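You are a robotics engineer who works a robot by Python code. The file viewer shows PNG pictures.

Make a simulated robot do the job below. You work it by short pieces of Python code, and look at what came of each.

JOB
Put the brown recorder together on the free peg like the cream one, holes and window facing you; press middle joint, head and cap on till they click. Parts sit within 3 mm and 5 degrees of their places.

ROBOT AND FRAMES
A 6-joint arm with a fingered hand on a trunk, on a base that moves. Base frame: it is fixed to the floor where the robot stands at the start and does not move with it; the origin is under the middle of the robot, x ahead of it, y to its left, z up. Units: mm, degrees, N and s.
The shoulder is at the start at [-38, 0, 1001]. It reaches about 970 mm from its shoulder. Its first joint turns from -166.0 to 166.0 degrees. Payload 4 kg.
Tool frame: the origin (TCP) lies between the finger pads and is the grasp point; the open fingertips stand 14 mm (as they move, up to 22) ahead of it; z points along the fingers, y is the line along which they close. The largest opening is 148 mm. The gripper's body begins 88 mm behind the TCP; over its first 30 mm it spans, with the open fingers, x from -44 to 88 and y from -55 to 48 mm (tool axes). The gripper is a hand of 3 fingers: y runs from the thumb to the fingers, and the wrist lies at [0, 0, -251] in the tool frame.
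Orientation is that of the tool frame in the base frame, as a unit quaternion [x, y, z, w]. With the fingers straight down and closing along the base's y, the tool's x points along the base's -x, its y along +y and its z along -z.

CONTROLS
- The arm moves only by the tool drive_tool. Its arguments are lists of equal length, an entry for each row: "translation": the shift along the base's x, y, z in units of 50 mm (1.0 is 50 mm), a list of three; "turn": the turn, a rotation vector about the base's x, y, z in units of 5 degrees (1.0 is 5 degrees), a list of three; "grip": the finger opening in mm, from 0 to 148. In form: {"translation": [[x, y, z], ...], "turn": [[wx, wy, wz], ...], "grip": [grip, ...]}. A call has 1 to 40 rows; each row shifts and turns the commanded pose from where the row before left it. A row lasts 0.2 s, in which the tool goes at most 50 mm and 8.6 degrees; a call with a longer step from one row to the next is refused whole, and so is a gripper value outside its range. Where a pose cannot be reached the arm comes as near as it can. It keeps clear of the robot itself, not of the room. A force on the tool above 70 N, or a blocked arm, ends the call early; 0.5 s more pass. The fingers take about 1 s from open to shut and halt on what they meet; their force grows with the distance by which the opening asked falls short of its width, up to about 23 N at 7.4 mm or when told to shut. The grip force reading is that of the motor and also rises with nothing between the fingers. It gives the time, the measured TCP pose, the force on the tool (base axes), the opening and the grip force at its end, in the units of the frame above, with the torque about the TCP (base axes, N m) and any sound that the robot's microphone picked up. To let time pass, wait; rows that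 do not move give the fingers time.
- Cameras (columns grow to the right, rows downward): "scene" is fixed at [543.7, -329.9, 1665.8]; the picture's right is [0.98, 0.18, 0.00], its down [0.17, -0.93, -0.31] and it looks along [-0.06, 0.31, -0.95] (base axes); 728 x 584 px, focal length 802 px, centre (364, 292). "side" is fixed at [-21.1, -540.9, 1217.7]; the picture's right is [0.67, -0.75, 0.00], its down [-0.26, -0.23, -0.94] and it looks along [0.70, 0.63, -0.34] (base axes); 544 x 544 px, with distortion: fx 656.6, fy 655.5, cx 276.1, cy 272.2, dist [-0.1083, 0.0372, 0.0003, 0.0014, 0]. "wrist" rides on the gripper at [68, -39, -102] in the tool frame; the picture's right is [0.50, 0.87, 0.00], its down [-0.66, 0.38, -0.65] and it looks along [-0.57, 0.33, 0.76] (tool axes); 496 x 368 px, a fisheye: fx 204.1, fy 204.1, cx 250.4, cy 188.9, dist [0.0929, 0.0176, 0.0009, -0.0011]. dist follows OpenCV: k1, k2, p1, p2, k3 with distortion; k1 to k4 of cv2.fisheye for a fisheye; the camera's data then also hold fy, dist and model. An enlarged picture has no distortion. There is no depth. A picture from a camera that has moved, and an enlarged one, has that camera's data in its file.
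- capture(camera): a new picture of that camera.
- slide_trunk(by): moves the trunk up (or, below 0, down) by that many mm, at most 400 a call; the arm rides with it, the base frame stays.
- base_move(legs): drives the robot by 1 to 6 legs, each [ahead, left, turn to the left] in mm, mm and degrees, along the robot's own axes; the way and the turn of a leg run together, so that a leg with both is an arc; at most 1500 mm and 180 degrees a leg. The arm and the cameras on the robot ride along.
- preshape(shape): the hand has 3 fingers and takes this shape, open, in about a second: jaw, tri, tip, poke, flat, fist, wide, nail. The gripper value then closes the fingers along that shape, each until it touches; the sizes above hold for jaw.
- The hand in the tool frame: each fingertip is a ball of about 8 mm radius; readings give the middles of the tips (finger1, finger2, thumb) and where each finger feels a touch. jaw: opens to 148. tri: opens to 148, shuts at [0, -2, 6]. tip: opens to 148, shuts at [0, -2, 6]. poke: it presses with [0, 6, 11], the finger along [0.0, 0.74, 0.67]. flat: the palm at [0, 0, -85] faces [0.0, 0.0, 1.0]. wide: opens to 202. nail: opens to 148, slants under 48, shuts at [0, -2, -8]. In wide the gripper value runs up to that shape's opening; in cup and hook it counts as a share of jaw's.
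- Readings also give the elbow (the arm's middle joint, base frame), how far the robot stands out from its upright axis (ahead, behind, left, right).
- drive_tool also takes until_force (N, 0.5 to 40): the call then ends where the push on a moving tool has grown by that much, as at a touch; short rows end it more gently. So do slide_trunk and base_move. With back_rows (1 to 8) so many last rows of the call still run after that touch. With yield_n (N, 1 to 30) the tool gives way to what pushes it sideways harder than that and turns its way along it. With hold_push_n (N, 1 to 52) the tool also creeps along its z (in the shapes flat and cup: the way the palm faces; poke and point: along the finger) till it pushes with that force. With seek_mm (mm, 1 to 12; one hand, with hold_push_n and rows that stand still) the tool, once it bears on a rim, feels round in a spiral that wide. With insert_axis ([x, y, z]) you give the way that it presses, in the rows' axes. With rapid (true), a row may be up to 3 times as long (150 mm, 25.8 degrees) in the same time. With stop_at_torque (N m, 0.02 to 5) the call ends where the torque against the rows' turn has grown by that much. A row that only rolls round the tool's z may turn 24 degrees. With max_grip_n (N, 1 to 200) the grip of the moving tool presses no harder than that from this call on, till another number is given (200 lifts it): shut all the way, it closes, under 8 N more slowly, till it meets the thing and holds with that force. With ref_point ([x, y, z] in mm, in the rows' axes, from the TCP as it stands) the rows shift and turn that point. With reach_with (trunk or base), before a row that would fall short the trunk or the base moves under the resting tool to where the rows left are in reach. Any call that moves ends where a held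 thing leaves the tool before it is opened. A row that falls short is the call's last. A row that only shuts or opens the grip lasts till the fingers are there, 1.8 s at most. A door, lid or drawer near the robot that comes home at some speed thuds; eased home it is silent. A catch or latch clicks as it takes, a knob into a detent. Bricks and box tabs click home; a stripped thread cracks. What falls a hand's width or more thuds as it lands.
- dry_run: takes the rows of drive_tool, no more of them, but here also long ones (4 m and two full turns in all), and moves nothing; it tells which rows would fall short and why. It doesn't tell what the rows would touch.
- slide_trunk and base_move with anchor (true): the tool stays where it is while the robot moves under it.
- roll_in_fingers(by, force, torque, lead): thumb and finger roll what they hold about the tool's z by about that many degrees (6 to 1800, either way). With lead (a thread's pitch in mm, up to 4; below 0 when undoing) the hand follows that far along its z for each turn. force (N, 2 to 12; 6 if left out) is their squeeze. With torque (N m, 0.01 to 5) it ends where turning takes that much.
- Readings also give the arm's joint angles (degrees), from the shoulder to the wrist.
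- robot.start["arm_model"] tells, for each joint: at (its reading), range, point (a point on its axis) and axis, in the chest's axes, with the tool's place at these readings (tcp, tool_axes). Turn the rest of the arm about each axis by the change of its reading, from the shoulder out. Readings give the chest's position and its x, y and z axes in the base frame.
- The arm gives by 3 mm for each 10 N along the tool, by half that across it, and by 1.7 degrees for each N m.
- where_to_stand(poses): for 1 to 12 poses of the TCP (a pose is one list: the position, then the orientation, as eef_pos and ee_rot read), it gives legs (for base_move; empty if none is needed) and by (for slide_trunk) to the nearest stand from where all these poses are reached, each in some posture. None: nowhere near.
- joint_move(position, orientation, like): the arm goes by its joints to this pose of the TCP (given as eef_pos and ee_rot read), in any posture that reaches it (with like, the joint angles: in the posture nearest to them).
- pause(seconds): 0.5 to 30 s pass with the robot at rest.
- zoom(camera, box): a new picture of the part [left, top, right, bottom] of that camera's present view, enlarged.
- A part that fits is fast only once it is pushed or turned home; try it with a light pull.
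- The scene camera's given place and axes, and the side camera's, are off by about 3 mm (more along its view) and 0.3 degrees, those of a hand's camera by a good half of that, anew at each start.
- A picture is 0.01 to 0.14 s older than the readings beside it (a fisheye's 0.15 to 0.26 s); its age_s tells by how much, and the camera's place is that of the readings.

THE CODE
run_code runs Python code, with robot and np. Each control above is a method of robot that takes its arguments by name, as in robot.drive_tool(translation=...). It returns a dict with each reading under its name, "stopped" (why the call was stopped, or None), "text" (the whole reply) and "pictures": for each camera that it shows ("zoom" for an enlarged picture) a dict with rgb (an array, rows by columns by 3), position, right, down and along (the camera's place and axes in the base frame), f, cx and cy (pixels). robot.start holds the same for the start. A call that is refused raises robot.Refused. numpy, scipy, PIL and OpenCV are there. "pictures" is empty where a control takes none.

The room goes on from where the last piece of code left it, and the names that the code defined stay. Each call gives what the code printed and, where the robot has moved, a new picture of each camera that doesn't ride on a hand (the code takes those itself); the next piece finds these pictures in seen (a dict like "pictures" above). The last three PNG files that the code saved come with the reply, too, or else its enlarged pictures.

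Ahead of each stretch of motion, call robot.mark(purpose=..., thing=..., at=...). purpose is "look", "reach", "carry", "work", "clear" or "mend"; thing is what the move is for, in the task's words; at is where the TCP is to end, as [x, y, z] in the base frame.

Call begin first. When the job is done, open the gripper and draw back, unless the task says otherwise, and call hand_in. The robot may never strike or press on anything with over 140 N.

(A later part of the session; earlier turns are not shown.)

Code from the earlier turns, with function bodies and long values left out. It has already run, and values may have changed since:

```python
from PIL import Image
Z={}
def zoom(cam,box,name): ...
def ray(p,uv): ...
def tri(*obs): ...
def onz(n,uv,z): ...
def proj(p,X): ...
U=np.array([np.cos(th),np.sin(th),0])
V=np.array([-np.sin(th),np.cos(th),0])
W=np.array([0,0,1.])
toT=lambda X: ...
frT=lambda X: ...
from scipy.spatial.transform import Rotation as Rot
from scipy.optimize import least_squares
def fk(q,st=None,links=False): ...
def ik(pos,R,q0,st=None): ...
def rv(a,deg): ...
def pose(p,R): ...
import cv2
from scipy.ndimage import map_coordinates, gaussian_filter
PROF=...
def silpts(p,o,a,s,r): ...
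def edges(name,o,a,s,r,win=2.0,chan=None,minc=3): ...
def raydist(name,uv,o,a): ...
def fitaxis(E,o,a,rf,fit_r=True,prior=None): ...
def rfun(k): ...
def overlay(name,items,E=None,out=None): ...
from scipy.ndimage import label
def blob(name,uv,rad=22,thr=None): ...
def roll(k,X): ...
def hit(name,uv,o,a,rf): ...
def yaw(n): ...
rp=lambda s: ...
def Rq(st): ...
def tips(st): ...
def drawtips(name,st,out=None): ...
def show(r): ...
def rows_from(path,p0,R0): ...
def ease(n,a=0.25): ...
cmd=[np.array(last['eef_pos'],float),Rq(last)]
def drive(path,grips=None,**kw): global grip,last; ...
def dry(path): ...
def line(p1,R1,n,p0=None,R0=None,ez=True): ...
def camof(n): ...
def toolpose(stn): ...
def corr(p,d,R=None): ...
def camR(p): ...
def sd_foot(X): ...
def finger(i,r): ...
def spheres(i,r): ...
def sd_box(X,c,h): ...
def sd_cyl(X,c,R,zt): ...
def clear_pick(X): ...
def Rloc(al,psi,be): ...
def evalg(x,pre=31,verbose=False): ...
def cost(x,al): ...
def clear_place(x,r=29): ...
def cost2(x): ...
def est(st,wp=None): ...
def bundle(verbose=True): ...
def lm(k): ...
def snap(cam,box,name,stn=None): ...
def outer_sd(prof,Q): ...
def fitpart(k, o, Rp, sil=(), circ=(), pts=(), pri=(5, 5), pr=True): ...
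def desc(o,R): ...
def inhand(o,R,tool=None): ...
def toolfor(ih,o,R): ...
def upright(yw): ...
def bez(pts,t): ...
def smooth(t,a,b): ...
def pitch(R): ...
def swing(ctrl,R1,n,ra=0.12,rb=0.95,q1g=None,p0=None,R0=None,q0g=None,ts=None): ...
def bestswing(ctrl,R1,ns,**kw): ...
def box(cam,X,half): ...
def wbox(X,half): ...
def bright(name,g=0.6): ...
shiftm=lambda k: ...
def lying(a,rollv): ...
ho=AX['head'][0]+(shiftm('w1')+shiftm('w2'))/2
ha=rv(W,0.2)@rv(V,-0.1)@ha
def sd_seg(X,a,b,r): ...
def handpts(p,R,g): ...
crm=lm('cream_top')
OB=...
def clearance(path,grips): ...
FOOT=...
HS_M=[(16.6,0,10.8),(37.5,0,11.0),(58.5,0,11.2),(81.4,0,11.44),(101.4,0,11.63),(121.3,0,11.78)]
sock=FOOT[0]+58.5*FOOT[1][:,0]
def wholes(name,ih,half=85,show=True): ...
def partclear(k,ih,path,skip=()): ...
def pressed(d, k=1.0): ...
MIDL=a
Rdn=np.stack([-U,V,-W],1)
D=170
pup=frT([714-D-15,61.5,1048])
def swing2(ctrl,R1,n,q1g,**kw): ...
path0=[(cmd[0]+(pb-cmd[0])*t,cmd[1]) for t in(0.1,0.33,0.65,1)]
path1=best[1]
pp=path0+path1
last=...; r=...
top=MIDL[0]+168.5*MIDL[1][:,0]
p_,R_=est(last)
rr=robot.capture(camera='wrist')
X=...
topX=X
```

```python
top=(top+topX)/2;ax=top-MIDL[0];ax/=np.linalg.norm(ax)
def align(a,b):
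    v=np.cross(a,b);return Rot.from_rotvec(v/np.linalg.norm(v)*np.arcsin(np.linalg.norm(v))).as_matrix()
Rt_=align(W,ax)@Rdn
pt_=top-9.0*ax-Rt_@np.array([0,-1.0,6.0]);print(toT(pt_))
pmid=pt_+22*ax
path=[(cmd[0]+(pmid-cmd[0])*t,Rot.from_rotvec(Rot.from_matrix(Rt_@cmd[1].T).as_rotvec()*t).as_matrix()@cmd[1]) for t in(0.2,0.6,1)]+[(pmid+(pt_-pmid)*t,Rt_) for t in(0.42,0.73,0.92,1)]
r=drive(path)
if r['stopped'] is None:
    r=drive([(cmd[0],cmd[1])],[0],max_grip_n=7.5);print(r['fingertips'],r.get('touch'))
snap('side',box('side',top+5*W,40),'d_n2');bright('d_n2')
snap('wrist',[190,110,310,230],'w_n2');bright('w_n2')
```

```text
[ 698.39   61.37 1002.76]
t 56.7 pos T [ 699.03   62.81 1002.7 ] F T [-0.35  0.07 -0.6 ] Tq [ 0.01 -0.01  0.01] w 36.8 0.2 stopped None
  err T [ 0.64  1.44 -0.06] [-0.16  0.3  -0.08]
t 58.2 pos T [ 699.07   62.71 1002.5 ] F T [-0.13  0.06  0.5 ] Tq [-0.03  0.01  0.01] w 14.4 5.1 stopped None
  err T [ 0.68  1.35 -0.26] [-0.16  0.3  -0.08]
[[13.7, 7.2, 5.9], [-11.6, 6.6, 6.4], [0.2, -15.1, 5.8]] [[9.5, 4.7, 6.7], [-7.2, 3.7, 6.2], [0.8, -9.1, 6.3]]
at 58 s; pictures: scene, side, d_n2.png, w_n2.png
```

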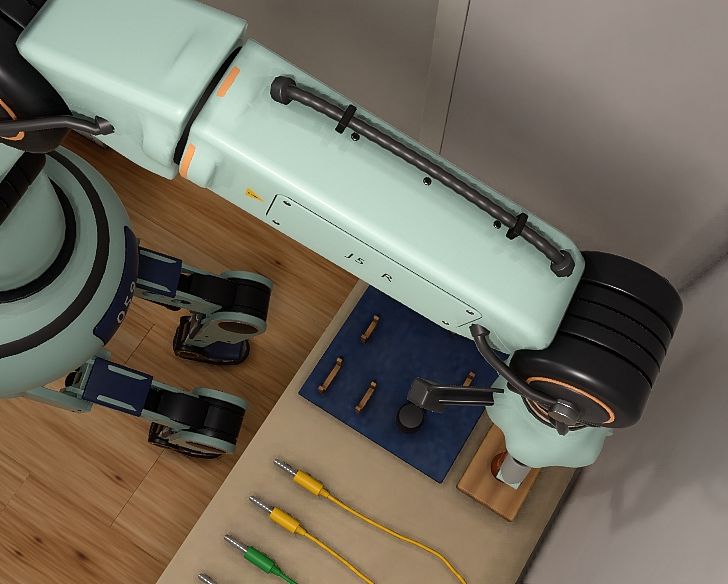

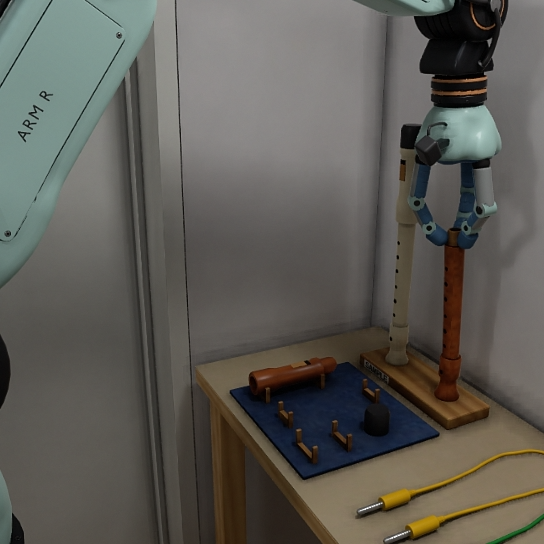

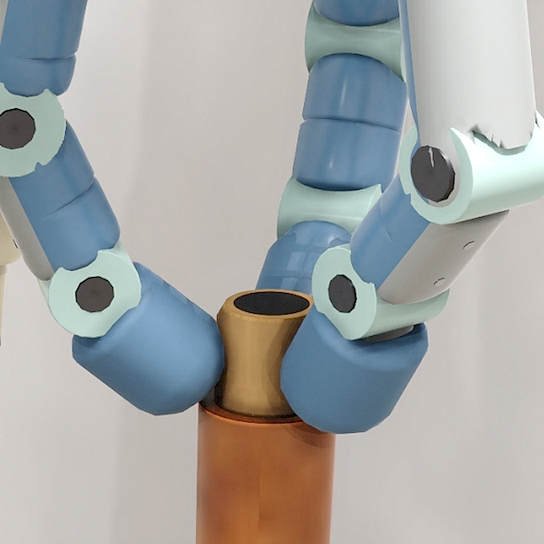

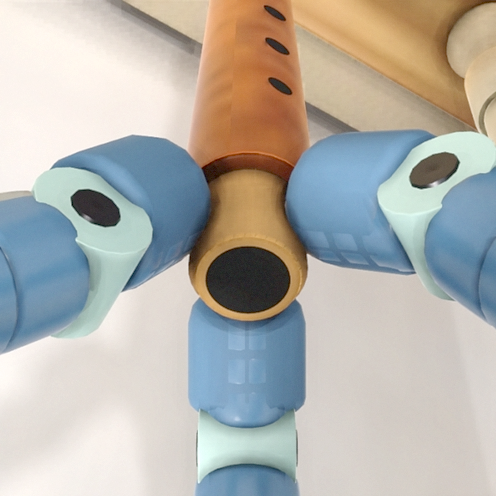

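```python
X,e=tri(('w_n2',(248,280)),('d_n2',(273,303)));print(toT(X),e)
ax=X-MIDL[0];ax/=np.linalg.norm(ax)
Rc=align(ax,W);b0=MIDL[0];b1=sock+1.0*W
w=Rot.from_matrix(Rc).as_rotvec()
path=[]
for t in ease(5):
    Ri=Rot.from_rotvec(w*t).as_matrix();path.append((b0+(b1-b0)*t+Ri@(cmd[0]-b0),Ri@cmd[1]))
print(toT(path[-1][0]))
r=drive(path,until_force=5,max_grip_n=14);print(r['text'])
snap('side',box('side',sock+0*W,60),'d_n3');bright('d_n3')
snap('side',box('side',sock+130*W,60),'d_n4');bright('d_n4')
snap('wrist',[200,50,300,200],'w_n3');bright('w_n3')
```

```text
[ 697.55   60.66 1006.28] [0.48, 0.48]
[ 714.66   62.54 1002.83]
t 59.7 pos T [ 714.71   64.32 1002.8 ] F T [-0.91 -0.15  1.  ] Tq [ 0.01  0.04 -0.02] w 15.0 13.9 stopped None
  err T [ 0.06  1.77 -0.03] [-0.26  0.03  0.09]
time: 59.7
eef_pos: [686.4, -209.3, 1002.8]
ee_rot: [0.191, 0.982, -0.001, -0.002]
wrist_force: [-0.9, 0.2, 1.0]
torque: [0.02, 0.03, -0.02]
gripper_width: 15.0
gripper_force: 13.9
shape: jaw
fingertips: [[13.7, 7.2, 5.9], [-12.0, 6.8, 4.7], [1.0, -14.7, 5.6]]
touch: [[8.6, 4.0, 4.7], [-7.3, 4.3, 5.0], [0.7, -10.6, 5.4]]
joint angles: [16.3, 23.5, 0.0, 67.7, 3.2, 78.2, -84.4]
elbow: [355.2, -115.8, 1287.3]
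joints allow a turn about the tool's z of: [250.0, -80.0]
trunk travel left (down, up): [-150.0, 167.0]
robot x, y, heading: [155.0, -65.5, -0.0]
stands out: [589.0, 316.0, 361.0, 260.0]
chest position: [88.0, -64.6, 1006.3]
chest axes: [[0.9806, 0.0015, -0.1958], [-0.0015, 1.0, 0.0], [0.1958, 0.0003, 0.9806]]
at 60 s; pictures: scene, side, d_n3.png, d_n4.png, w_n3.png
```

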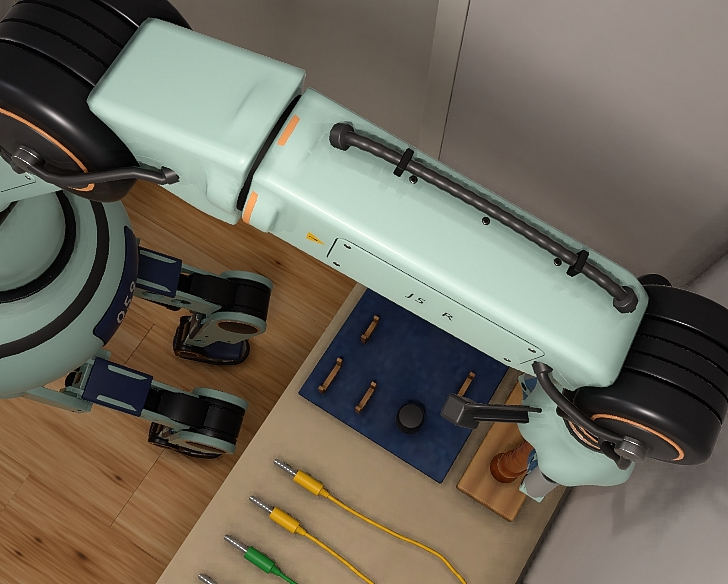

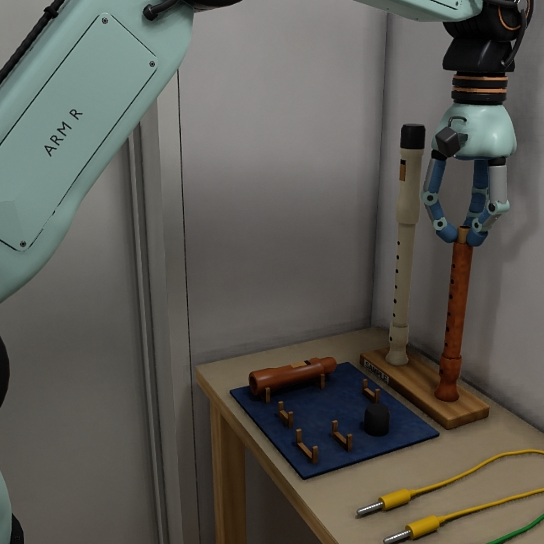

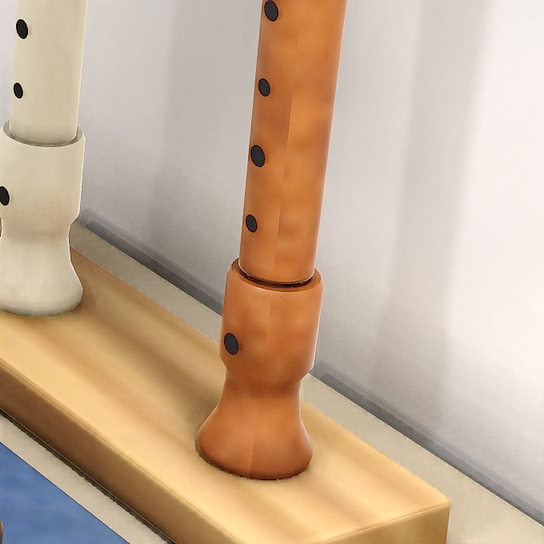

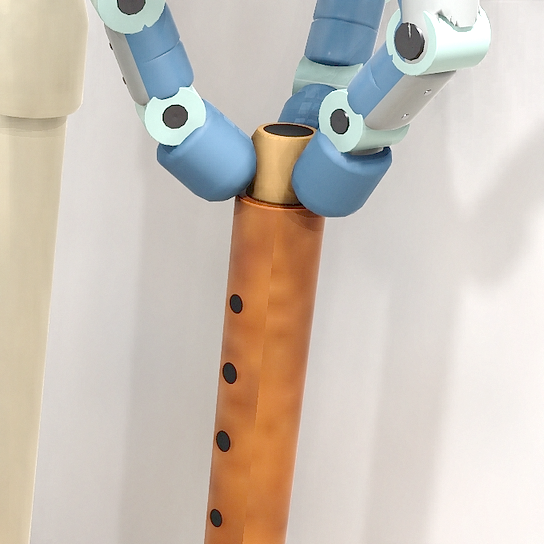

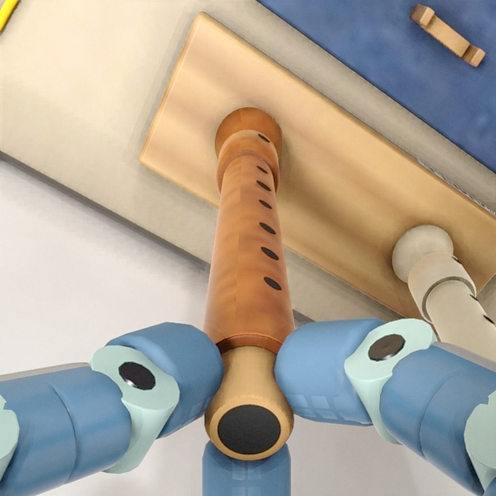

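```python
pts=[('d_n3',(251,223.5),HS_M[0]),('d_n3',(258,156),HS_M[1]),('d_n3',(264.5,87.5),HS_M[2]),('d_n4',(236.5,303.5),HS_M[5]),('d_n4',(230,373),HS_M[4]),('d_n4',(223,441),HS_M[3]),('d_n4',(216,518),HS_M[2]),('d_n4',(289.5,130),(168.5,0,0)),
('w_n3',(249,429.5),(168.5,0,0)),('w_n3',(273,283.5),HS_M[5]),('w_n3',(269,254),HS_M[4]),('w_n3',(268,229),HS_M[3]),('w_n3',(265.5,205),HS_M[2])]
def autosil(names,k,o,a,ss,chan=(1,0,-1),win=2.0):
    rf=rfun(k);E=[]
    for n_ in names:E+=edges(n_,o,a,ss,rf(ss),win=win,chan=list(chan))
    return [(e[0],e[1]) for e in E]
sil=autosil(['d_n3','d_n4'],'mid',sock+W,W,np.arange(6,140,12.))
a=fitpart('mid',sock+W,upright(0),sil,(),pts,pri=(3,5));desc(*a);print(toT(a[1][:,0])*57.3,'yaw',yaw(a[1][:,2]),'base-sock',toT(a[0]-sock))
silf=autosil(['d_n3'],'foot',FOOT[0],W,np.array([4,7,11,16,22,34,40,46,52.]))
f_=fitpart('foot',*FOOT,silf,(),[('d_n3',(231.5,343.5),(38.6,0,13.85))],pri=(0.5,2),pr=False);desc(*f_);print('foot yaw',yaw(f_[1][:,2]))
```

```text
res [ 0.12 -0.02  0.05 -0.04  0.06 -0.03  0.08 -0.09 -0.15 -0.06 -0.    0.05
 -0.05  0.04  0.02  0.01  0.04 -0.02  0.09  0.03  0.14  0.09  0.01  0.07
  0.    0.06  0.11  0.21  0.22  0.24  0.1  -0.26 -0.37 -0.07 -0.45 -0.19
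 -0.61  0.36 -0.6   0.07 -0.2   0.14 -0.21 -0.12 -0.85  0.26 -1.63  0.72
 -1.7   0.41 -1.07  0.04 -1.98 -0.03 -1.97  0.02]
sd [0.1  0.08 0.08 0.09 0.13 0.67]
o [713.93  60.9  838.52] axis [-0.    0.01  1.  ] hole [-1.    0.03 -0.  ]
[-0.08  0.3  57.3 ] yaw -1.7729131836570517 base-sock [-0.23 -0.94  2.11]
o [712.4   61.01 777.76] axis [0.06 0.03 1.  ] hole [-1.   -0.03  0.06]
foot yaw 1.723693276868473
at 60 s; pictures: none, as the robot has not moved
```

```python
def yaw_side(name,k,o,ss,holes,rh):
    rf=rfun(k);E=edges(name,o,W,ss,rf(ss),win=2.2,chan=[1,0,-1])
    d=np.array([raydist(e[0],e[1],o,W) for e in E]);s=np.array([e[2] for e in E]);sg=np.array([e[3] for e in E])
    A=np.stack([np.ones(len(s)),s-s.mean(),sg],1);y=d-sg*rf(s)
    x=least_squares(lambda x:A@x-y,np.zeros(3),loss='cauchy',f_scale=0.1).x
    out=[]
    for uv,(sh,_,r_) in zip(holes,rh):
        off=raydist(name,uv,o,W)-x[0]-x[1]*(sh-s.mean())
        c,dd=ray(Z[name],uv);dv=np.r_[dd[:2],0];dv/=np.linalg.norm(dv);n=np.cross(W,dv)
        h=n*off/r_-dv*np.sqrt(1-(off/r_)**2);out.append(round(float(yaw(h)),1))
    print(name,'lateral',round(x[0],2),'lean deg',round(np.degrees(x[1]),2),'dr',round(x[2],2),'yaw',out,'res',np.median(abs(A@x-y)).round(2))
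    return E
def darkblob(name,uv,rad=20):
    im=Z[name]['rgb'].astype(float);ch=gaussian_filter(im[...,0],0.7);x0,y0=int(uv[0]),int(uv[1]);xa,ya=max(0,x0-rad),max(0,y0-rad);sub=ch[ya:y0+rad+1,xa:x0+rad+1]
    v0=np.median(ch[y0-1:y0+2,x0-1:x0+2]);ring=np.median(ch[y0-rad:y0+rad+1:2*rad,x0-1:x0+2]) if y0>rad and y0+rad<ch.shape[0] else np.median(sub)
    lb,_=label(sub<(v0+ring)/2);m=lb==lb[y0-ya,x0-xa];ys,xs=np.nonzero(m);return np.array([xs.mean()+xa+.5,ys.mean()+ya+.5])
def measure_col(tag,obase,idx=(0,1,2),zm=None):
    zm=obase[2]+58.5 if zm is None else zm
    snap('side',box('side',obase+72*W,42),tag);Rr=upright(0);om=np.r_[obase[:2],zm]
    hm=[darkblob(tag,proj(Z[tag],om+Rr@np.array(HS_M[i]))[0]) for i in idx]
    hf=darkblob(tag,proj(Z[tag],obase+Rr@np.array((38.6,0,13.85)))[0])
    E=yaw_side(tag,'mid',om,np.arange(4,66,1.5),hm,[HS_M[i] for i in idx])
    E+=yaw_side(tag,'foot',obase,np.arange(33,55,1.),[hf],[(38.6,0,13.85)])
    zz=lambda uv,r:(lambda c,d:c[2]+d[2]*(((obase-r*U)-c)[:2]@d[:2])/(d[:2]@d[:2]))(*ray(Z[tag],uv))
    print('  hole0 - foot hole height',round(zz(hm[0],10.8)-zz(hf,13.85),2))
    im=(255*(Z[tag]['rgb']/np.percentile(Z[tag]['rgb'],99.5)).clip(0,1)**0.6).astype(np.uint8).copy()
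    for e in E: cv2.circle(im,(int(e[1][0]),int(e[1][1])),1,(255,0,255),-1)
    for u in hm+[hf]: cv2.circle(im,(int(u[0]),int(u[1])),1,(0,255,0),-1)
    Image.fromarray(im).save(tag+'.png')
measure_col('d_y1',np.r_[sock[:2],777.9],zm=838.5)
cb=np.r_[crm[:2]+[0.3,-0.1],777.3]
measure_col('d_y2',cb)
```

```text
d_y1 lateral -0.22 lean deg 0.19 dr 0.03 yaw [-0.3, -0.2, -0.3] res 0.02
d_y1 lateral -0.25 lean deg -0.63 dr -0.0 yaw [2.2] res 0.02
  hole0 - foot hole height 37.68
d_y2 lateral -0.56 lean deg 0.17 dr 0.05 yaw [0.8, 1.4, 0.7] res 0.03
d_y2 lateral -0.69 lean deg 0.05 dr -0.0 yaw [1.9] res 0.03
  hole0 - foot hole height 36.03
at 60 s; pictures: d_y1.png, d_y2.png
```

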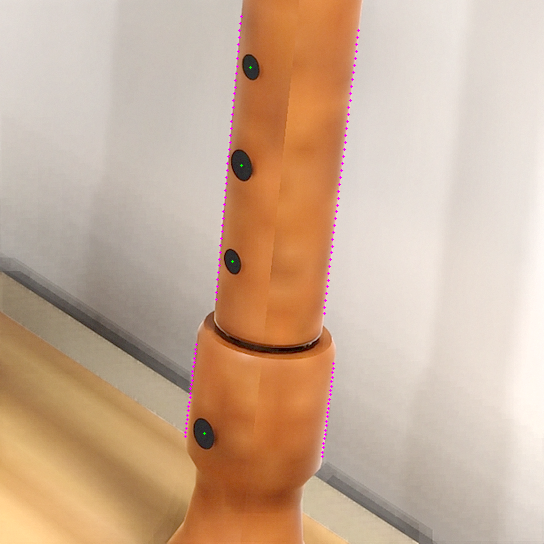

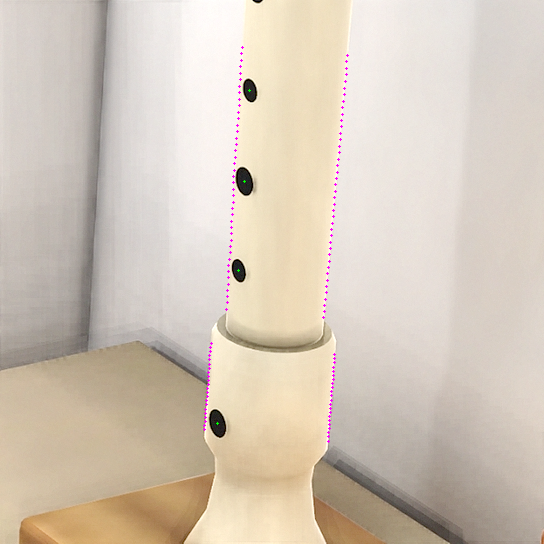

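```python
robot.mark(purpose='work',thing='middle joint',at=[float(x) for x in cmd[0]-2*W])
base_p=cmd[0].copy();base_R=rv(W,1.2)@cmd[1]
path=[(base_p,base_R)]+[(base_p-d*W-0.1*d*V,base_R) for d in np.linspace(0,13,8)[1:]]
r=drive(path,until_force=22,max_grip_n=18);print(r['text'])
measure_col('d_y1',np.r_[sock[:2],777.9])
snap('side',box('side',sock+160*W,40),'d_n4');bright('d_n4')
```

```text
t 61.6 pos T [714.36  59.86 998.9 ] F T [-0.24  0.33 19.7 ] Tq [0.   0.12 0.  ] w 15.6 17.8 stopped None
  err T [-0.29 -1.38  9.07] [-0.08 -0.29 -0.3 ]
time: 61.6
eef_pos: [684.4, -213.3, 998.9]
ee_rot: [0.184, 0.983, 0.0, 0.001]
wrist_force: [-0.1, 0.4, 19.7]
torque: [0.05, 0.11, 0.0]
gripper_width: 15.6
gripper_force: 17.8
shape: jaw
fingertips: [[13.3, 8.4, 4.8], [-10.7, 6.2, 5.0], [0.6, -14.5, 5.6]]
touch: [[9.7, 5.2, 7.5], [-7.3, 4.1, 4.9], [0.8, -10.4, 5.2]]
joint angles: [16.4, 23.3, 0.0, 68.7, 3.3, 77.0, -85.7]
elbow: [352.9, -113.4, 1290.2]
joints allow a turn about the tool's z of: [250.0, -80.0]
trunk travel left (down, up): [-150.0, 167.0]
robot x, y, heading: [155.0, -65.5, -0.0]
stands out: [587.0, 316.0, 362.0, 260.0]
chest position: [86.5, -62.8, 1006.1]
chest axes: [[0.9809, 0.0014, -0.1947], [-0.0015, 1.0, -0.0004], [0.1947, 0.0007, 0.9809]]
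d_y1 lateral -0.13 lean deg -0.07 dr 0.06 yaw [1.1, 1.1, 0.9] res 0.02
d_y1 lateral -0.06 lean deg 0.06 dr 0.02 yaw [3.4] res 0.02
  hole0 - foot hole height 36.03
at 62 s; pictures: scene, side, d_y1.png, d_n4.png
```

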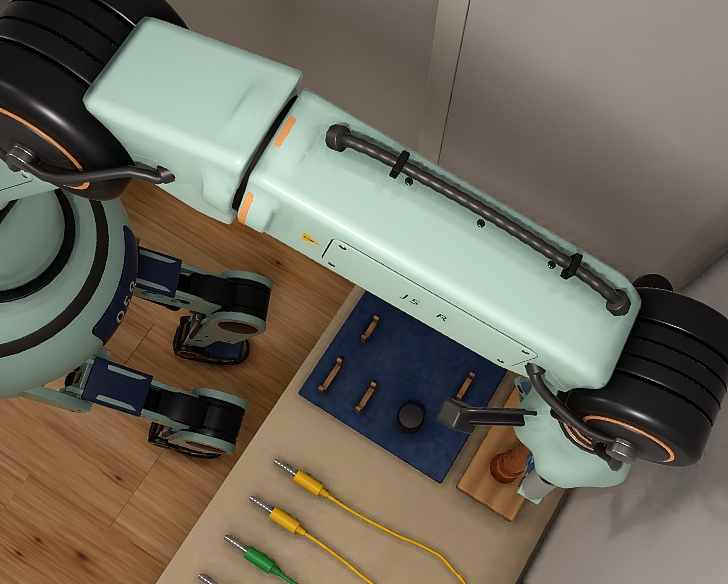

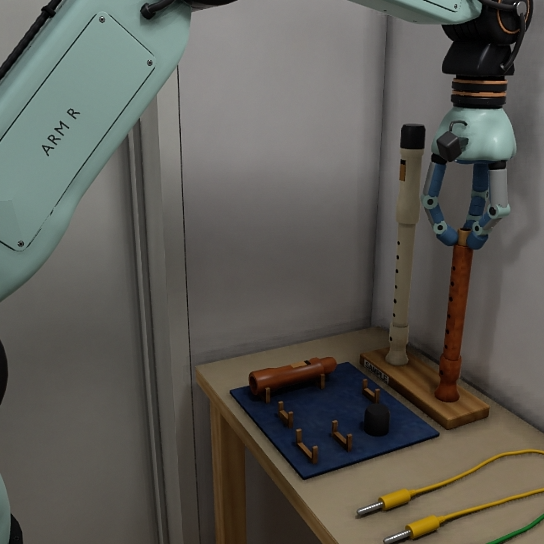

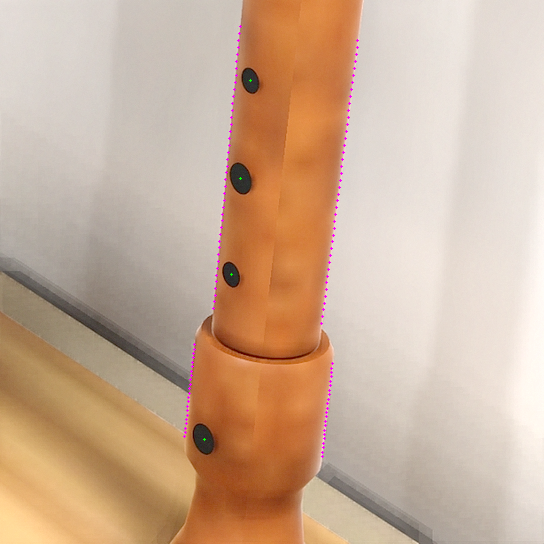

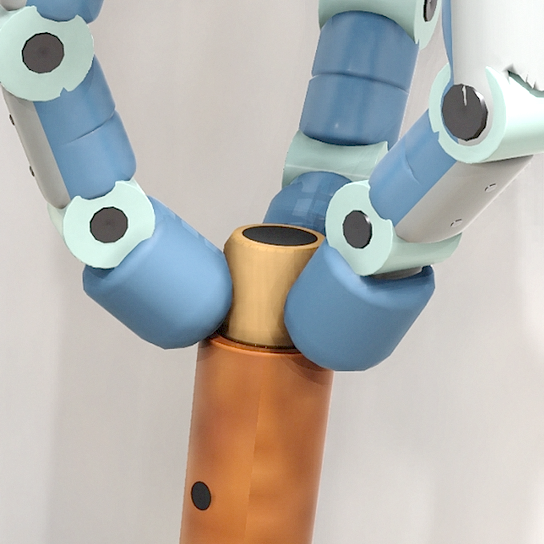

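```python
PROF['head']=[(0,14.6),(2,15.9),(26.5,15.9),(36,13.3),(88,13.3),(91.5,15.3),(97.5,15.3),(99,14.3),(99.01,12.3),(117,12.3),(122,9.4)]
print(toT(ho),toT(ha)*57.3)
OB['built']=lambda X:np.minimum(np.minimum(sd_cyl(X,sock[:2],13.5,836.4),sd_cyl(X,sock[:2],11.8,986.7)),sd_cyl(X,sock[:2],9.2,1005))
Rgh=lying(ha,0)@np.diag([-1,1,-1.]);sg_h=49
pgh=ho+sg_h*ha-Rgh@np.array([0,-16,4.8]);print(toT(pgh))
Rrel=rv(W,-1.0)@base_R
prel=base_p-2.6*W-1.0*V
pup=prel+34*W
ph_=pgh+34*W
n=16;tt=np.arange(1,n+1)/n
w=Rot.from_matrix(Rgh@Rrel.T).as_rotvec()
path1=[(bez([pup,pup+25*W-20*U,pup-130*U+30*W+20*V,ph_+110*W,ph_],t),Rot.from_rotvec(w*t).as_matrix()@Rrel) for t in tt]
path2=[(ph_+(pgh-ph_)*t,Rgh) for t in(0.38,0.66,0.85,0.96,1)]
pathU=[(cmd[0]+(prel-cmd[0])*t,Rot.from_rotvec(Rot.from_matrix(Rrel@cmd[1].T).as_rotvec()*t).as_matrix()@cmd[1]) for t in(0.35,0.75,1)]
path0=[(prel,Rrel)]+[(prel+(pup-prel)*t,Rrel) for t in(0.2,0.55,1)]
gr=[38]*4+[38]*3+[68]*(len(path1)-3)+[68]*5
clearance(path0+path1+path2,gr);dry(pathU+path0+path1+path2)
```

```text
[492.86 185.17 787.66] [57.3   0.35 -0.02]
[541.76 201.47 792.44]
{'cap': (87.7, 24), 'head': (0.5, 23), 'cream': (32.2, 10), 'built': (7.1, 0), 'mat': (13.6, 24), 'wall': (22.6, 3)}
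max step 29.52525431091486 0.39999999999999813
every row is in reach
fingertips at the last pose, as now bent (base frame): [[568.0, -5.0, 787.0], [589.0, -16.0, 787.0], [572.0, -30.0, 787.0]]
at 62 s; pictures: scene, side
```

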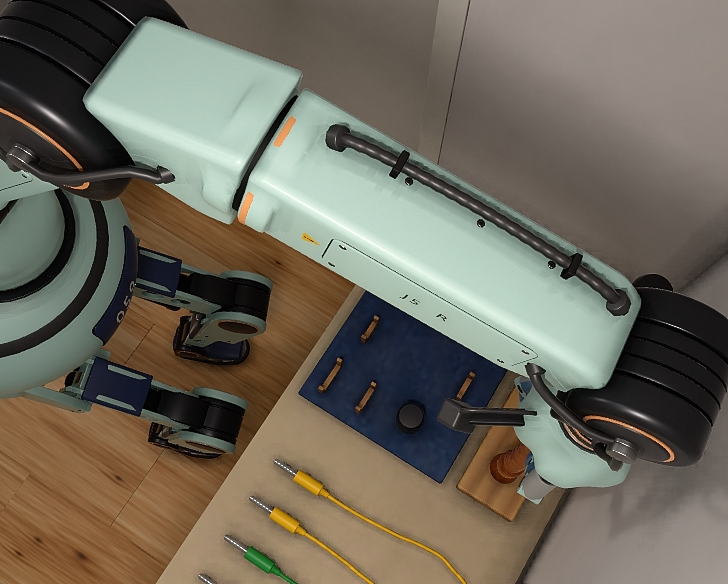

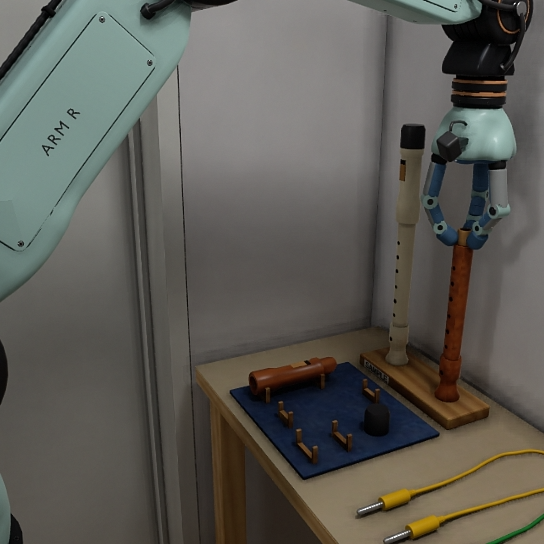

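```python
robot.mark(purpose='clear',thing='middle joint',at=[float(x) for x in pup])
r=drive(pathU+path0,[0]*3+[38]*4)
if r['stopped'] is None:
    robot.mark(purpose='reach',thing='head',at=[float(x) for x in pgh])
    pp=path1[:-1]+[(pgh+36*W,Rgh),(pgh+27*W,Rgh),(pgh+24*W,Rgh)]
    r=drive(pp,[38]*3+[74]*(len(pp)-3));print(r['fingertips'],r['joint angles'])
measure_col('d_y1',np.r_[sock[:2],777.9])
snap('wrist',wbox(ho+55*ha,80),'w_hd');bright('w_hd')
snap('side',box('side',ho+55*ha+15*W,62),'d_hd');bright('d_hd')
print('tool est - cmd',toT(Z['w_hd']['tool'][0]-cmd[0]),toT(np.degrees(Rot.from_matrix(Z['w_hd']['tool'][1]@cmd[1].T).as_rotvec())))
print([proj(Z['w_hd'],lm(k))[0] for k in('w1','w2','w3','w4')])
```

```text
t 64.3 pos T [ 715.13   59.84 1034.7 ] F T [ 0.32  0.02 -0.2 ] Tq [-0.03 -0.   -0.02] w 36.2 0.1 stopped None
  err T [ 0.47 -1.7   0.47] [-0.24 -0.08  0.  ]
t 68.2 pos T [543.1  202.29 814.1 ] F T [-0.3  0.2 -0.6] Tq [0.02 0.01 0.  ] w 73.0 0.1 stopped None
  err T [ 1.34  0.82 -2.34] [-0.13  0.07 -0.15]
[[39.2, 22.9, 6.3], [-39.2, 21.9, 5.9], [0.4, -44.2, 5.6]] [-5.9, 18.1, 0.0, 111.3, -1.9, 39.5, -60.8]
d_y1 lateral 0.03 lean deg 0.13 dr 0.05 yaw [0.8, 0.8, 0.6] res 0.03
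d_y1 lateral -0.06 lean deg 0.13 dr 0.02 yaw [3.3] res 0.02
  hole0 - foot hole height 36.14
wrist px 227 149
tool est - cmd [ 0.97  1.35 -2.23] [-0.11  0.07 -0.14]
[array([267.39, 310.42]), array([228.72, 292.08]), array([222.87, 383.46]), array([189.33, 368.69])]
at 68 s; pictures: scene, side, d_y1.png, w_hd.png, d_hd.png
```

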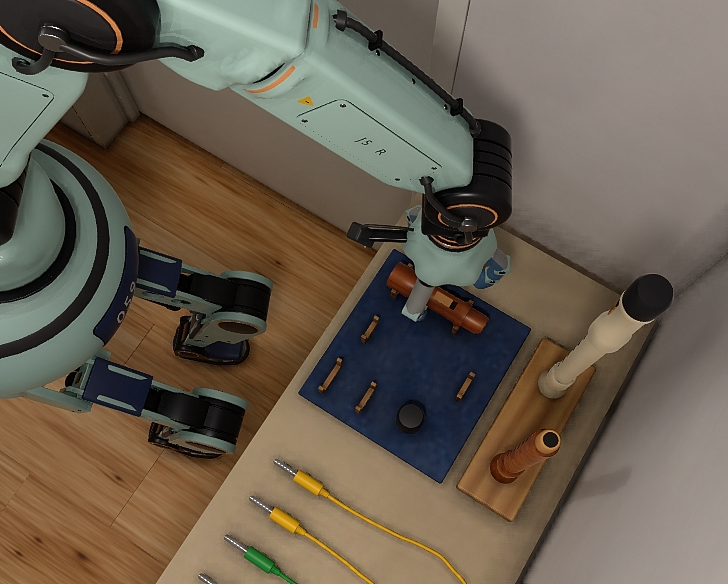

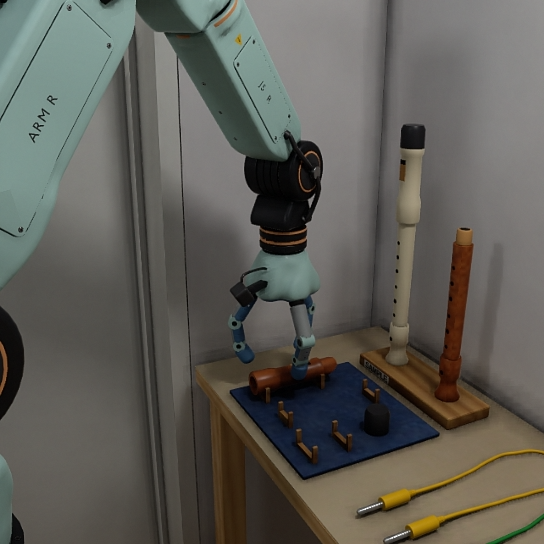

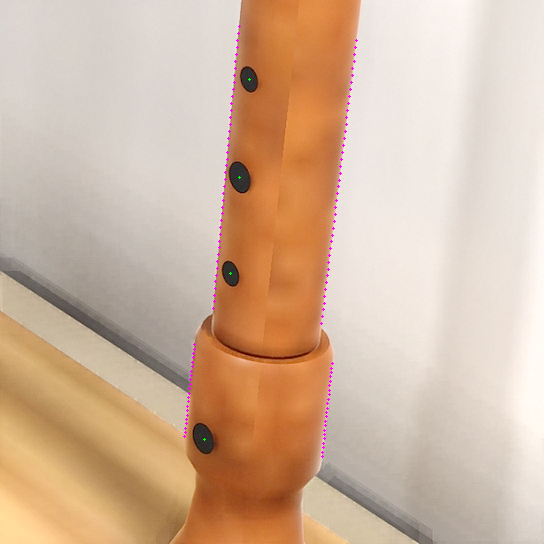

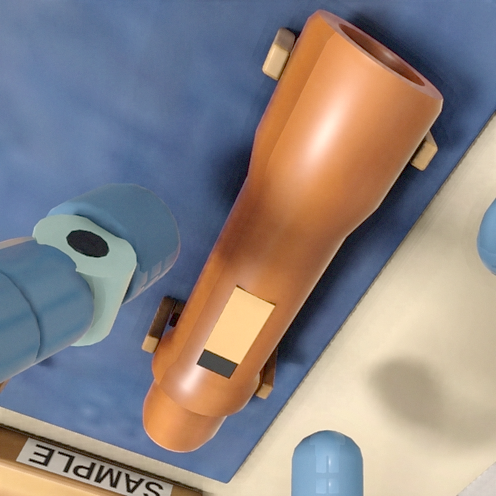

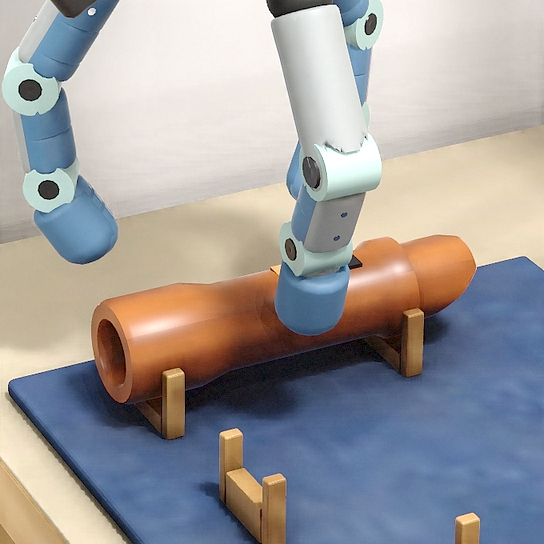

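```python
snap('wrist',[70,110,230,200],'w_hd2');bright('w_hd2')
snap('wrist',[280,100,430,200],'w_hd3');bright('w_hd3')
snap('wrist',[195,140,265,215],'w_hd4');bright('w_hd4')
```

```text
at 68 s; pictures: w_hd2.png, w_hd3.png, w_hd4.png
```

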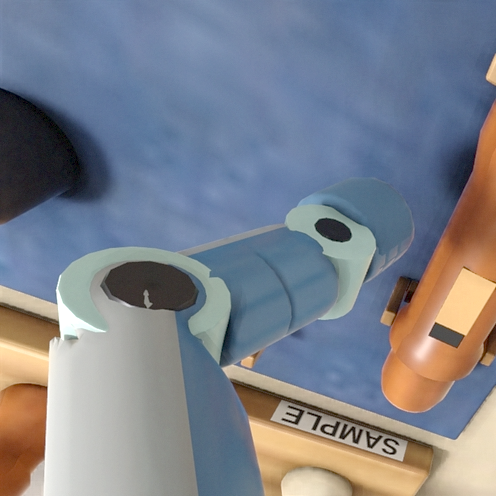

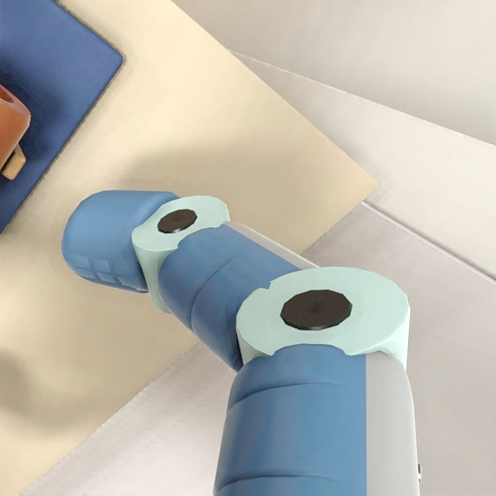

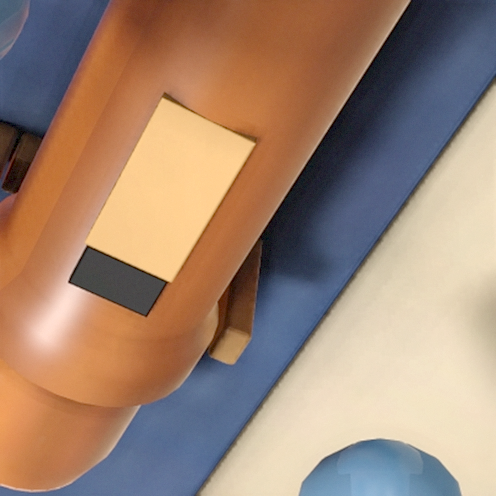

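```python
def toolfix(wobs,hubs,sil=(),pri=(2.5,0.25)):
    names=set([o[0] for o in wobs]+[h[0][0] for h in hubs]+[s[0] for s in sil]);orig={n:Z[n] for n in names};p0,R0=Z[wobs[0][0]]['tool']
    def setc(x):
        M=Rot.from_rotvec(np.radians(x[3:])).as_matrix()
        for n in names:
            q=dict(orig[n]);q['position']=p0+x[:3]+M@(orig[n]['position']-p0)
            for a in('right','down','along'):q[a]=M@orig[n][a]
            q['tool']=(p0+x[:3],M@R0);Z[n]=q
    def f(x):
        setc(x);res=[]
        for n,uv,X,sg in wobs: res+=list((proj(Z[n],X)[0]-uv)*np.linalg.norm(X-Z[n]['position'])/Z[n]['f']/sg)
        for a,b in hubs:
            c1,d1=ray(Z[a[0]],a[1]);c2,d2=ray(Z[b[0]],b[1]);nn=np.cross(d1,d2);res.append((c1-c2)@nn/np.linalg.norm(nn)/0.3)
        for n,uv,o,a,r_ in sil: res.append((abs(raydist(n,uv,o,a))-r_)/0.2)
        return np.r_[res,x[:3]/pri[0],x[3:]/pri[1]]
    r=least_squares(f,np.zeros(6),loss='soft_l1');setc(r.x);print('res',r.fun[:-6]);print('fix',toT(r.x[:3]),toT(r.x[3:]),'sd',np.sqrt(np.diag(np.linalg.inv(r.jac.T@r.jac))))
    return Z[wobs[0][0]]['tool']
hubs=[(('w_hd2',(332,230)),('d_hd',(291,249))),(('w_hd2',(149,285)),('d_hd',(312,172))),(('w_hd3',(177,221)),('d_hd',(48,189))),(('w_hd3',(316,309)),('d_hd',(30,90)))]
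wobs=[('w_hd4',(255,142),lm('w1'),.35),('w_hd4',(163,98),lm('w2'),.35),('w_hd4',(149,316),lm('w3'),.35),('w_hd4',(68,283),lm('w4'),.35),('w_hd3',(124,58),lm('mat_fl'),1.2)]
sil=[('w_hd',u,ho,ha,r_) for u,r_ in[((300,32),15.9),((262,118),15.9),((432,127),15.9),((385,195),15.9),((240,192),13.3),((205,268),13.3),((330,262),13.3),((285,330),13.3)]]
tp_=toolfix(wobs,hubs,sil)
for a_,b_ in hubs: X,e=tri(a_,b_);xt=(X-tp_[0])@tp_[1];print('hub tool',xt,e)
off=tp_[0]-cmd[0];print('true-cmd',toT(off))
print('head axis in tool at s=49',(ho+49*ha-tp_[0])@tp_[1])
overlay('w_hd',[('head',ho,ha)])
```

```text
res [-0.6   0.18 -0.7   0.41 -0.61  0.48 -0.27 -0.08  0.29 -0.2   1.73  0.23
  0.95 -0.82  1.07 -0.28  0.96 -1.16  0.45 -0.8   0.4  -1.26]
fix [ 1.72 -0.86  0.51] [ 0.3  -0.54 -0.45] sd [0.28 0.15 0.38 0.25 0.28 0.2 ]
hub tool [  8.19 -50.98 -14.93] [0.26, 0.26]
hub tool [  9.1  -64.63 -46.13] [0.03, 0.03]
hub tool [ 54.41  22.19 -11.  ] [0.14, 0.14]
hub tool [ 59.    24.21 -44.66] [0.12, 0.12]
true-cmd [ 2.69  0.49 -1.72]
head axis in tool at s=49 [  2.73 -16.59  27.  ]
at 68 s; pictures: ov_w_hd.png
```

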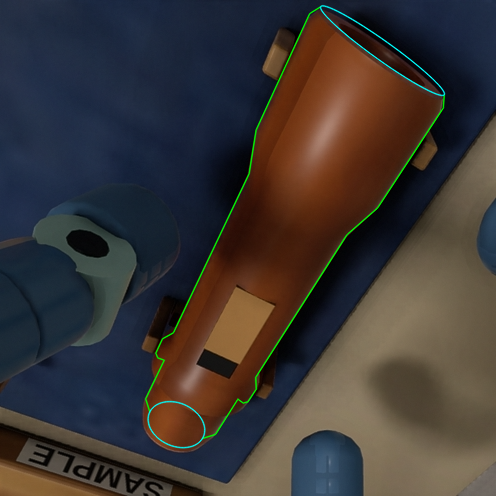

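```python
pgh2=pgh-off;pgh2+=0.1*W
r=drive(line(pgh2,cmd[1],4))
r=drive([(cmd[0],cmd[1])],[0],max_grip_n=7.5);print(r['fingertips'],r.get('touch'))
snap('wrist',wbox(ho+55*ha,85),'w_hg');bright('w_hg')
snap('side',box('side',ho+55*ha+5*W,55),'d_hg');bright('d_hg')
```

```text
t 69.5 pos T [539.13 200.36 793.9 ] F T [-0.24 -0.74  0.  ] Tq [ 0.01 -0.01 -0.02] w 73.0 0.1 stopped None
  err T [ 0.06 -0.63 -0.36] [-0.13  0.07 -0.15]
t 72.0 pos T [539.19 200.49 794.1 ] F T [-0.25  0.87  0.5 ] Tq [ 0.   -0.01  0.  ] w 26.4 0.0 stopped None
  err T [ 0.12 -0.5  -0.16] [-0.13  0.07 -0.15]
[[7.8, 6.3, 7.2], [-10.0, 6.1, 6.3], [0.0, -33.8, 5.3]] [[7.8, -2.0, 7.3], [-10.1, -1.3, 6.1], [-0.1, -27.6, 4.8]]
wrist px 223 169
at 72 s; pictures: scene, side, w_hg.png, d_hg.png
```

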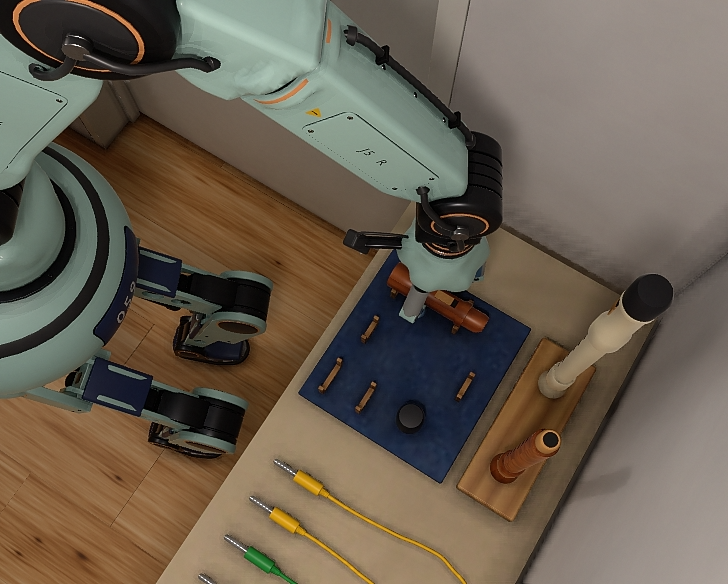

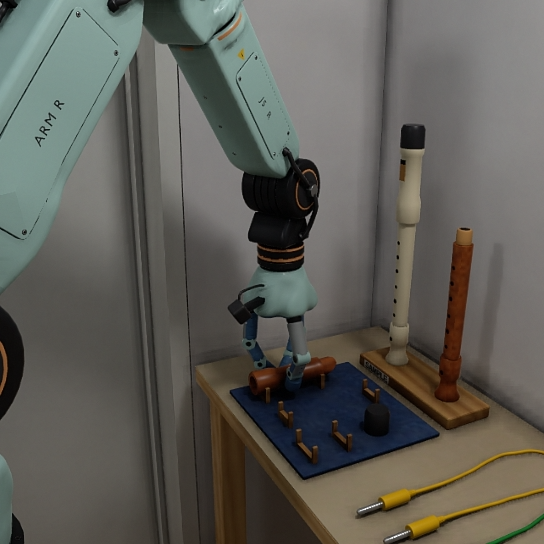

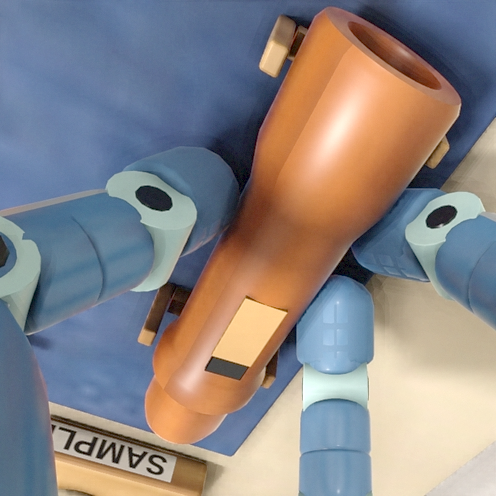

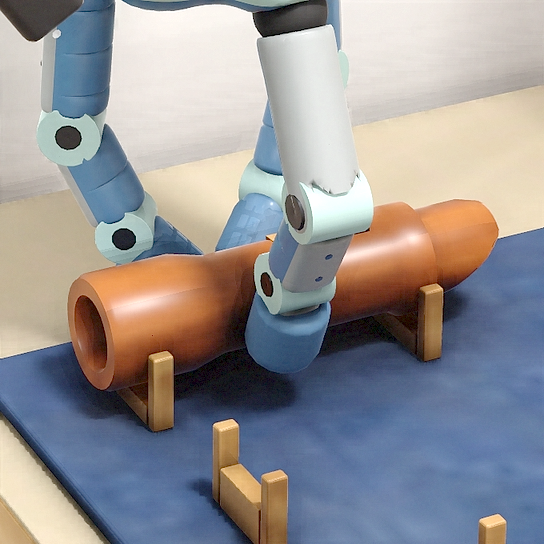

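```python
r=drive([(cmd[0],cmd[1])]*2,[0]*2,max_grip_n=16);print(r['fingertips'],r.get('touch'))
WB=[223-85,169-85,223+85,169+85]
snap('wrist',WB,'w_hg');bright('w_hg')
snap('side',box('side',ho+55*ha+5*W,55),'d_hg');bright('d_hg')
```

```text
t 72.9 pos T [539.09 200.45 793.9 ] F T [-0.1  0.5 -0.1] Tq [-0.03 -0.    0.  ] w 26.1 15.5 stopped None
  err T [ 0.02 -0.54 -0.36] [-0.13  0.07 -0.15]
[[5.1, 2.9, 4.7], [-6.5, 4.1, 4.3], [0.2, -33.1, 6.1]] [None, None, [0.2, -27.2, 3.8]]
at 73 s; pictures: scene, side, w_hg.png, d_hg.png
```

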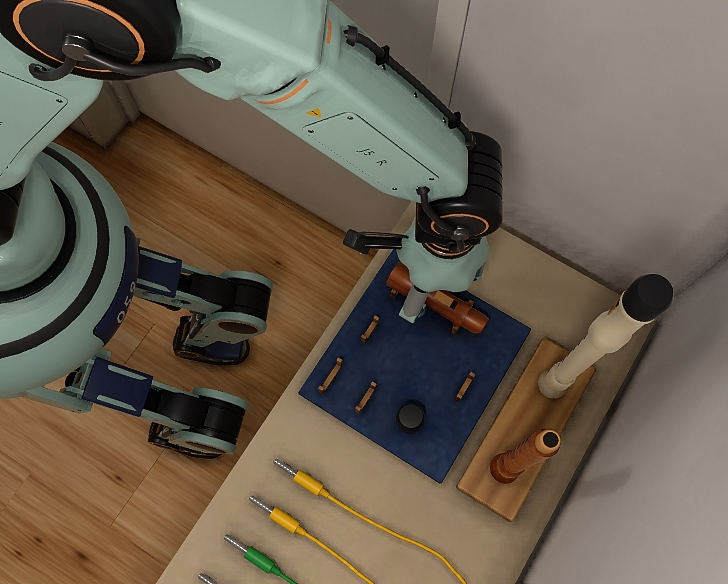

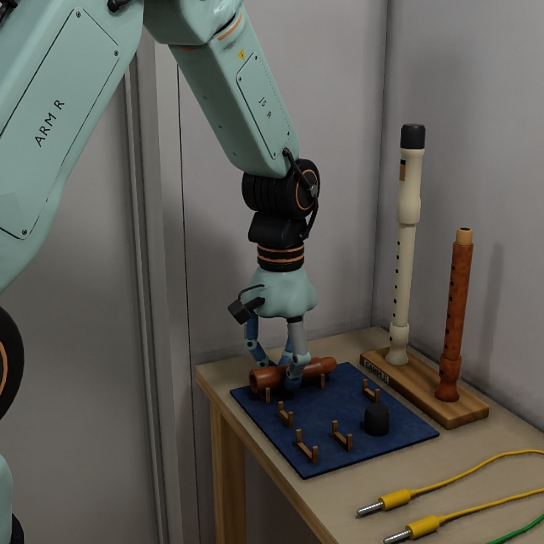

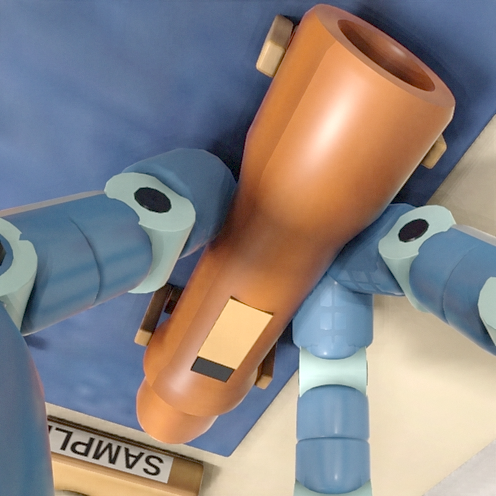

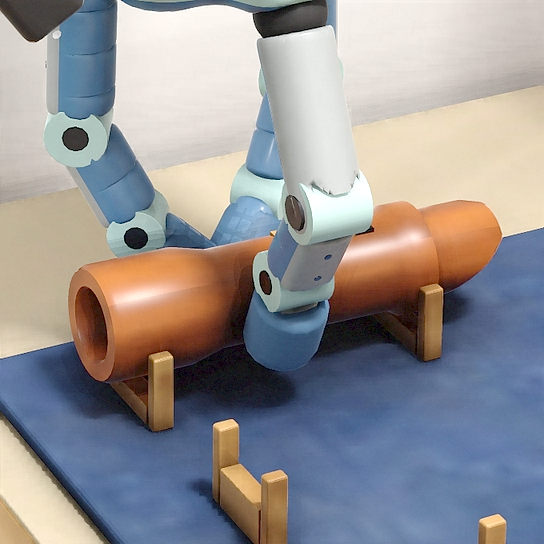

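```python
Rh_l=lying(ha,-2.5)
WIN={k:(lm(k)-ho)@Rh_l for k in('w1','w2','w3','w4')};print(WIN)
WIN={'w1':(56.6,5.1,13.65),'w2':(56.6,-5.1,13.65),'w3':(83.5,4.9,13.7),'w4':(83.5,-4.9,13.7)}
def applyfix(n,dt,dr=np.zeros(3)):
    p0,R0=Z[n]['tool'];M=Rot.from_rotvec(np.radians(dr)).as_matrix();q=dict(Z[n]);q['position']=p0+dt+M@(q['position']-p0)
    for a in('right','down','along'):q[a]=M@q[a]
    q['tool']=(p0+dt,M@R0);Z[n]=q
applyfix('w_hg',frT([1.72,-0.86,0.51]),frT([0.3,-0.54,-0.45]))
pts=[('w_hg',(273,316),WIN['w1']),('w_hg',(230,299),WIN['w2']),('w_hg',(225,382),WIN['w3']),('w_hg',(190,369),WIN['w4'])]
sil=[('w_hg',u) for u in[(300,22),(272,85),(246,143),(225,235),(165,315),(452,118),(420,163),(388,210),(310,292),(283,337),(137,410),(175,443)]]
sil+=[('d_hg',u) for u in[(90,266),(165,249),(380,207),(120,379),(190,362),(350,319),(400,306),(460,200),(502,237)]]
circ=[('w_hg',(326,30),0,14.6),('w_hg',(400,92),0,14.6),('w_hg',(454,105),0,14.6),('d_hg',(69,300),0,14.6),('d_hg',(104,381),0,14.6),('d_hg',(113,350),0,14.6)]
HD=fitpart('head',ho+2*V+2*W,Rh_l,sil,circ,pts,pri=(5,8));desc(*HD)
tool=Z['w_hg']['tool'];ih=inhand(*HD,tool);print('in tool at s=49',ih[0]+49*ih[1][:,0],ih[1])
print('tips in head',(tool[0]+np.array(last['fingertips'])@tool[1].T-HD[0])@HD[1])
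overlay('w_hg',[('head',HD[0],HD[1][:,0])]);overlay('d_hg',[('head',HD[0],HD[1][:,0])])
```

```text
{'w1': array([56.45,  4.8 , 13.42]), 'w2': array([56.55, -5.33, 13.67]), 'w3': array([83.34,  4.66, 13.69]), 'w4': array([83.47, -4.94, 13.6 ])}
res [ 0.88  0.41  0.39 -2.43  1.22 -0.01  0.06  0.61  0.1   1.32  0.05  1.37
 -0.65 -0.38 -0.68 -0.32 -0.55  0.41 -1.5  -0.57 -0.43  0.27  0.36  0.14
  0.57  0.57  0.66 -0.46 -0.    0.28  0.01  0.35 -0.14 -0.31  0.01]
sd [0.27 0.12 0.24 0.63 0.39 0.19]
o [494.04 185.43 790.24] axis [ 1.   -0.01 -0.01] hole [0.01 0.01 1.  ]
in tool at s=49 [ -2.82 -15.11   4.3 ] [[-1.   -0.   -0.02]
 [-0.    1.    0.02]
 [ 0.02  0.02 -1.  ]]
tips in head [[ 41.05  18.    -0.27]
 [ 52.63  19.22   0.39]
 [ 46.05 -17.96  -2.15]]
at 73 s; pictures: ov_w_hg.png, ov_d_hg.png
```

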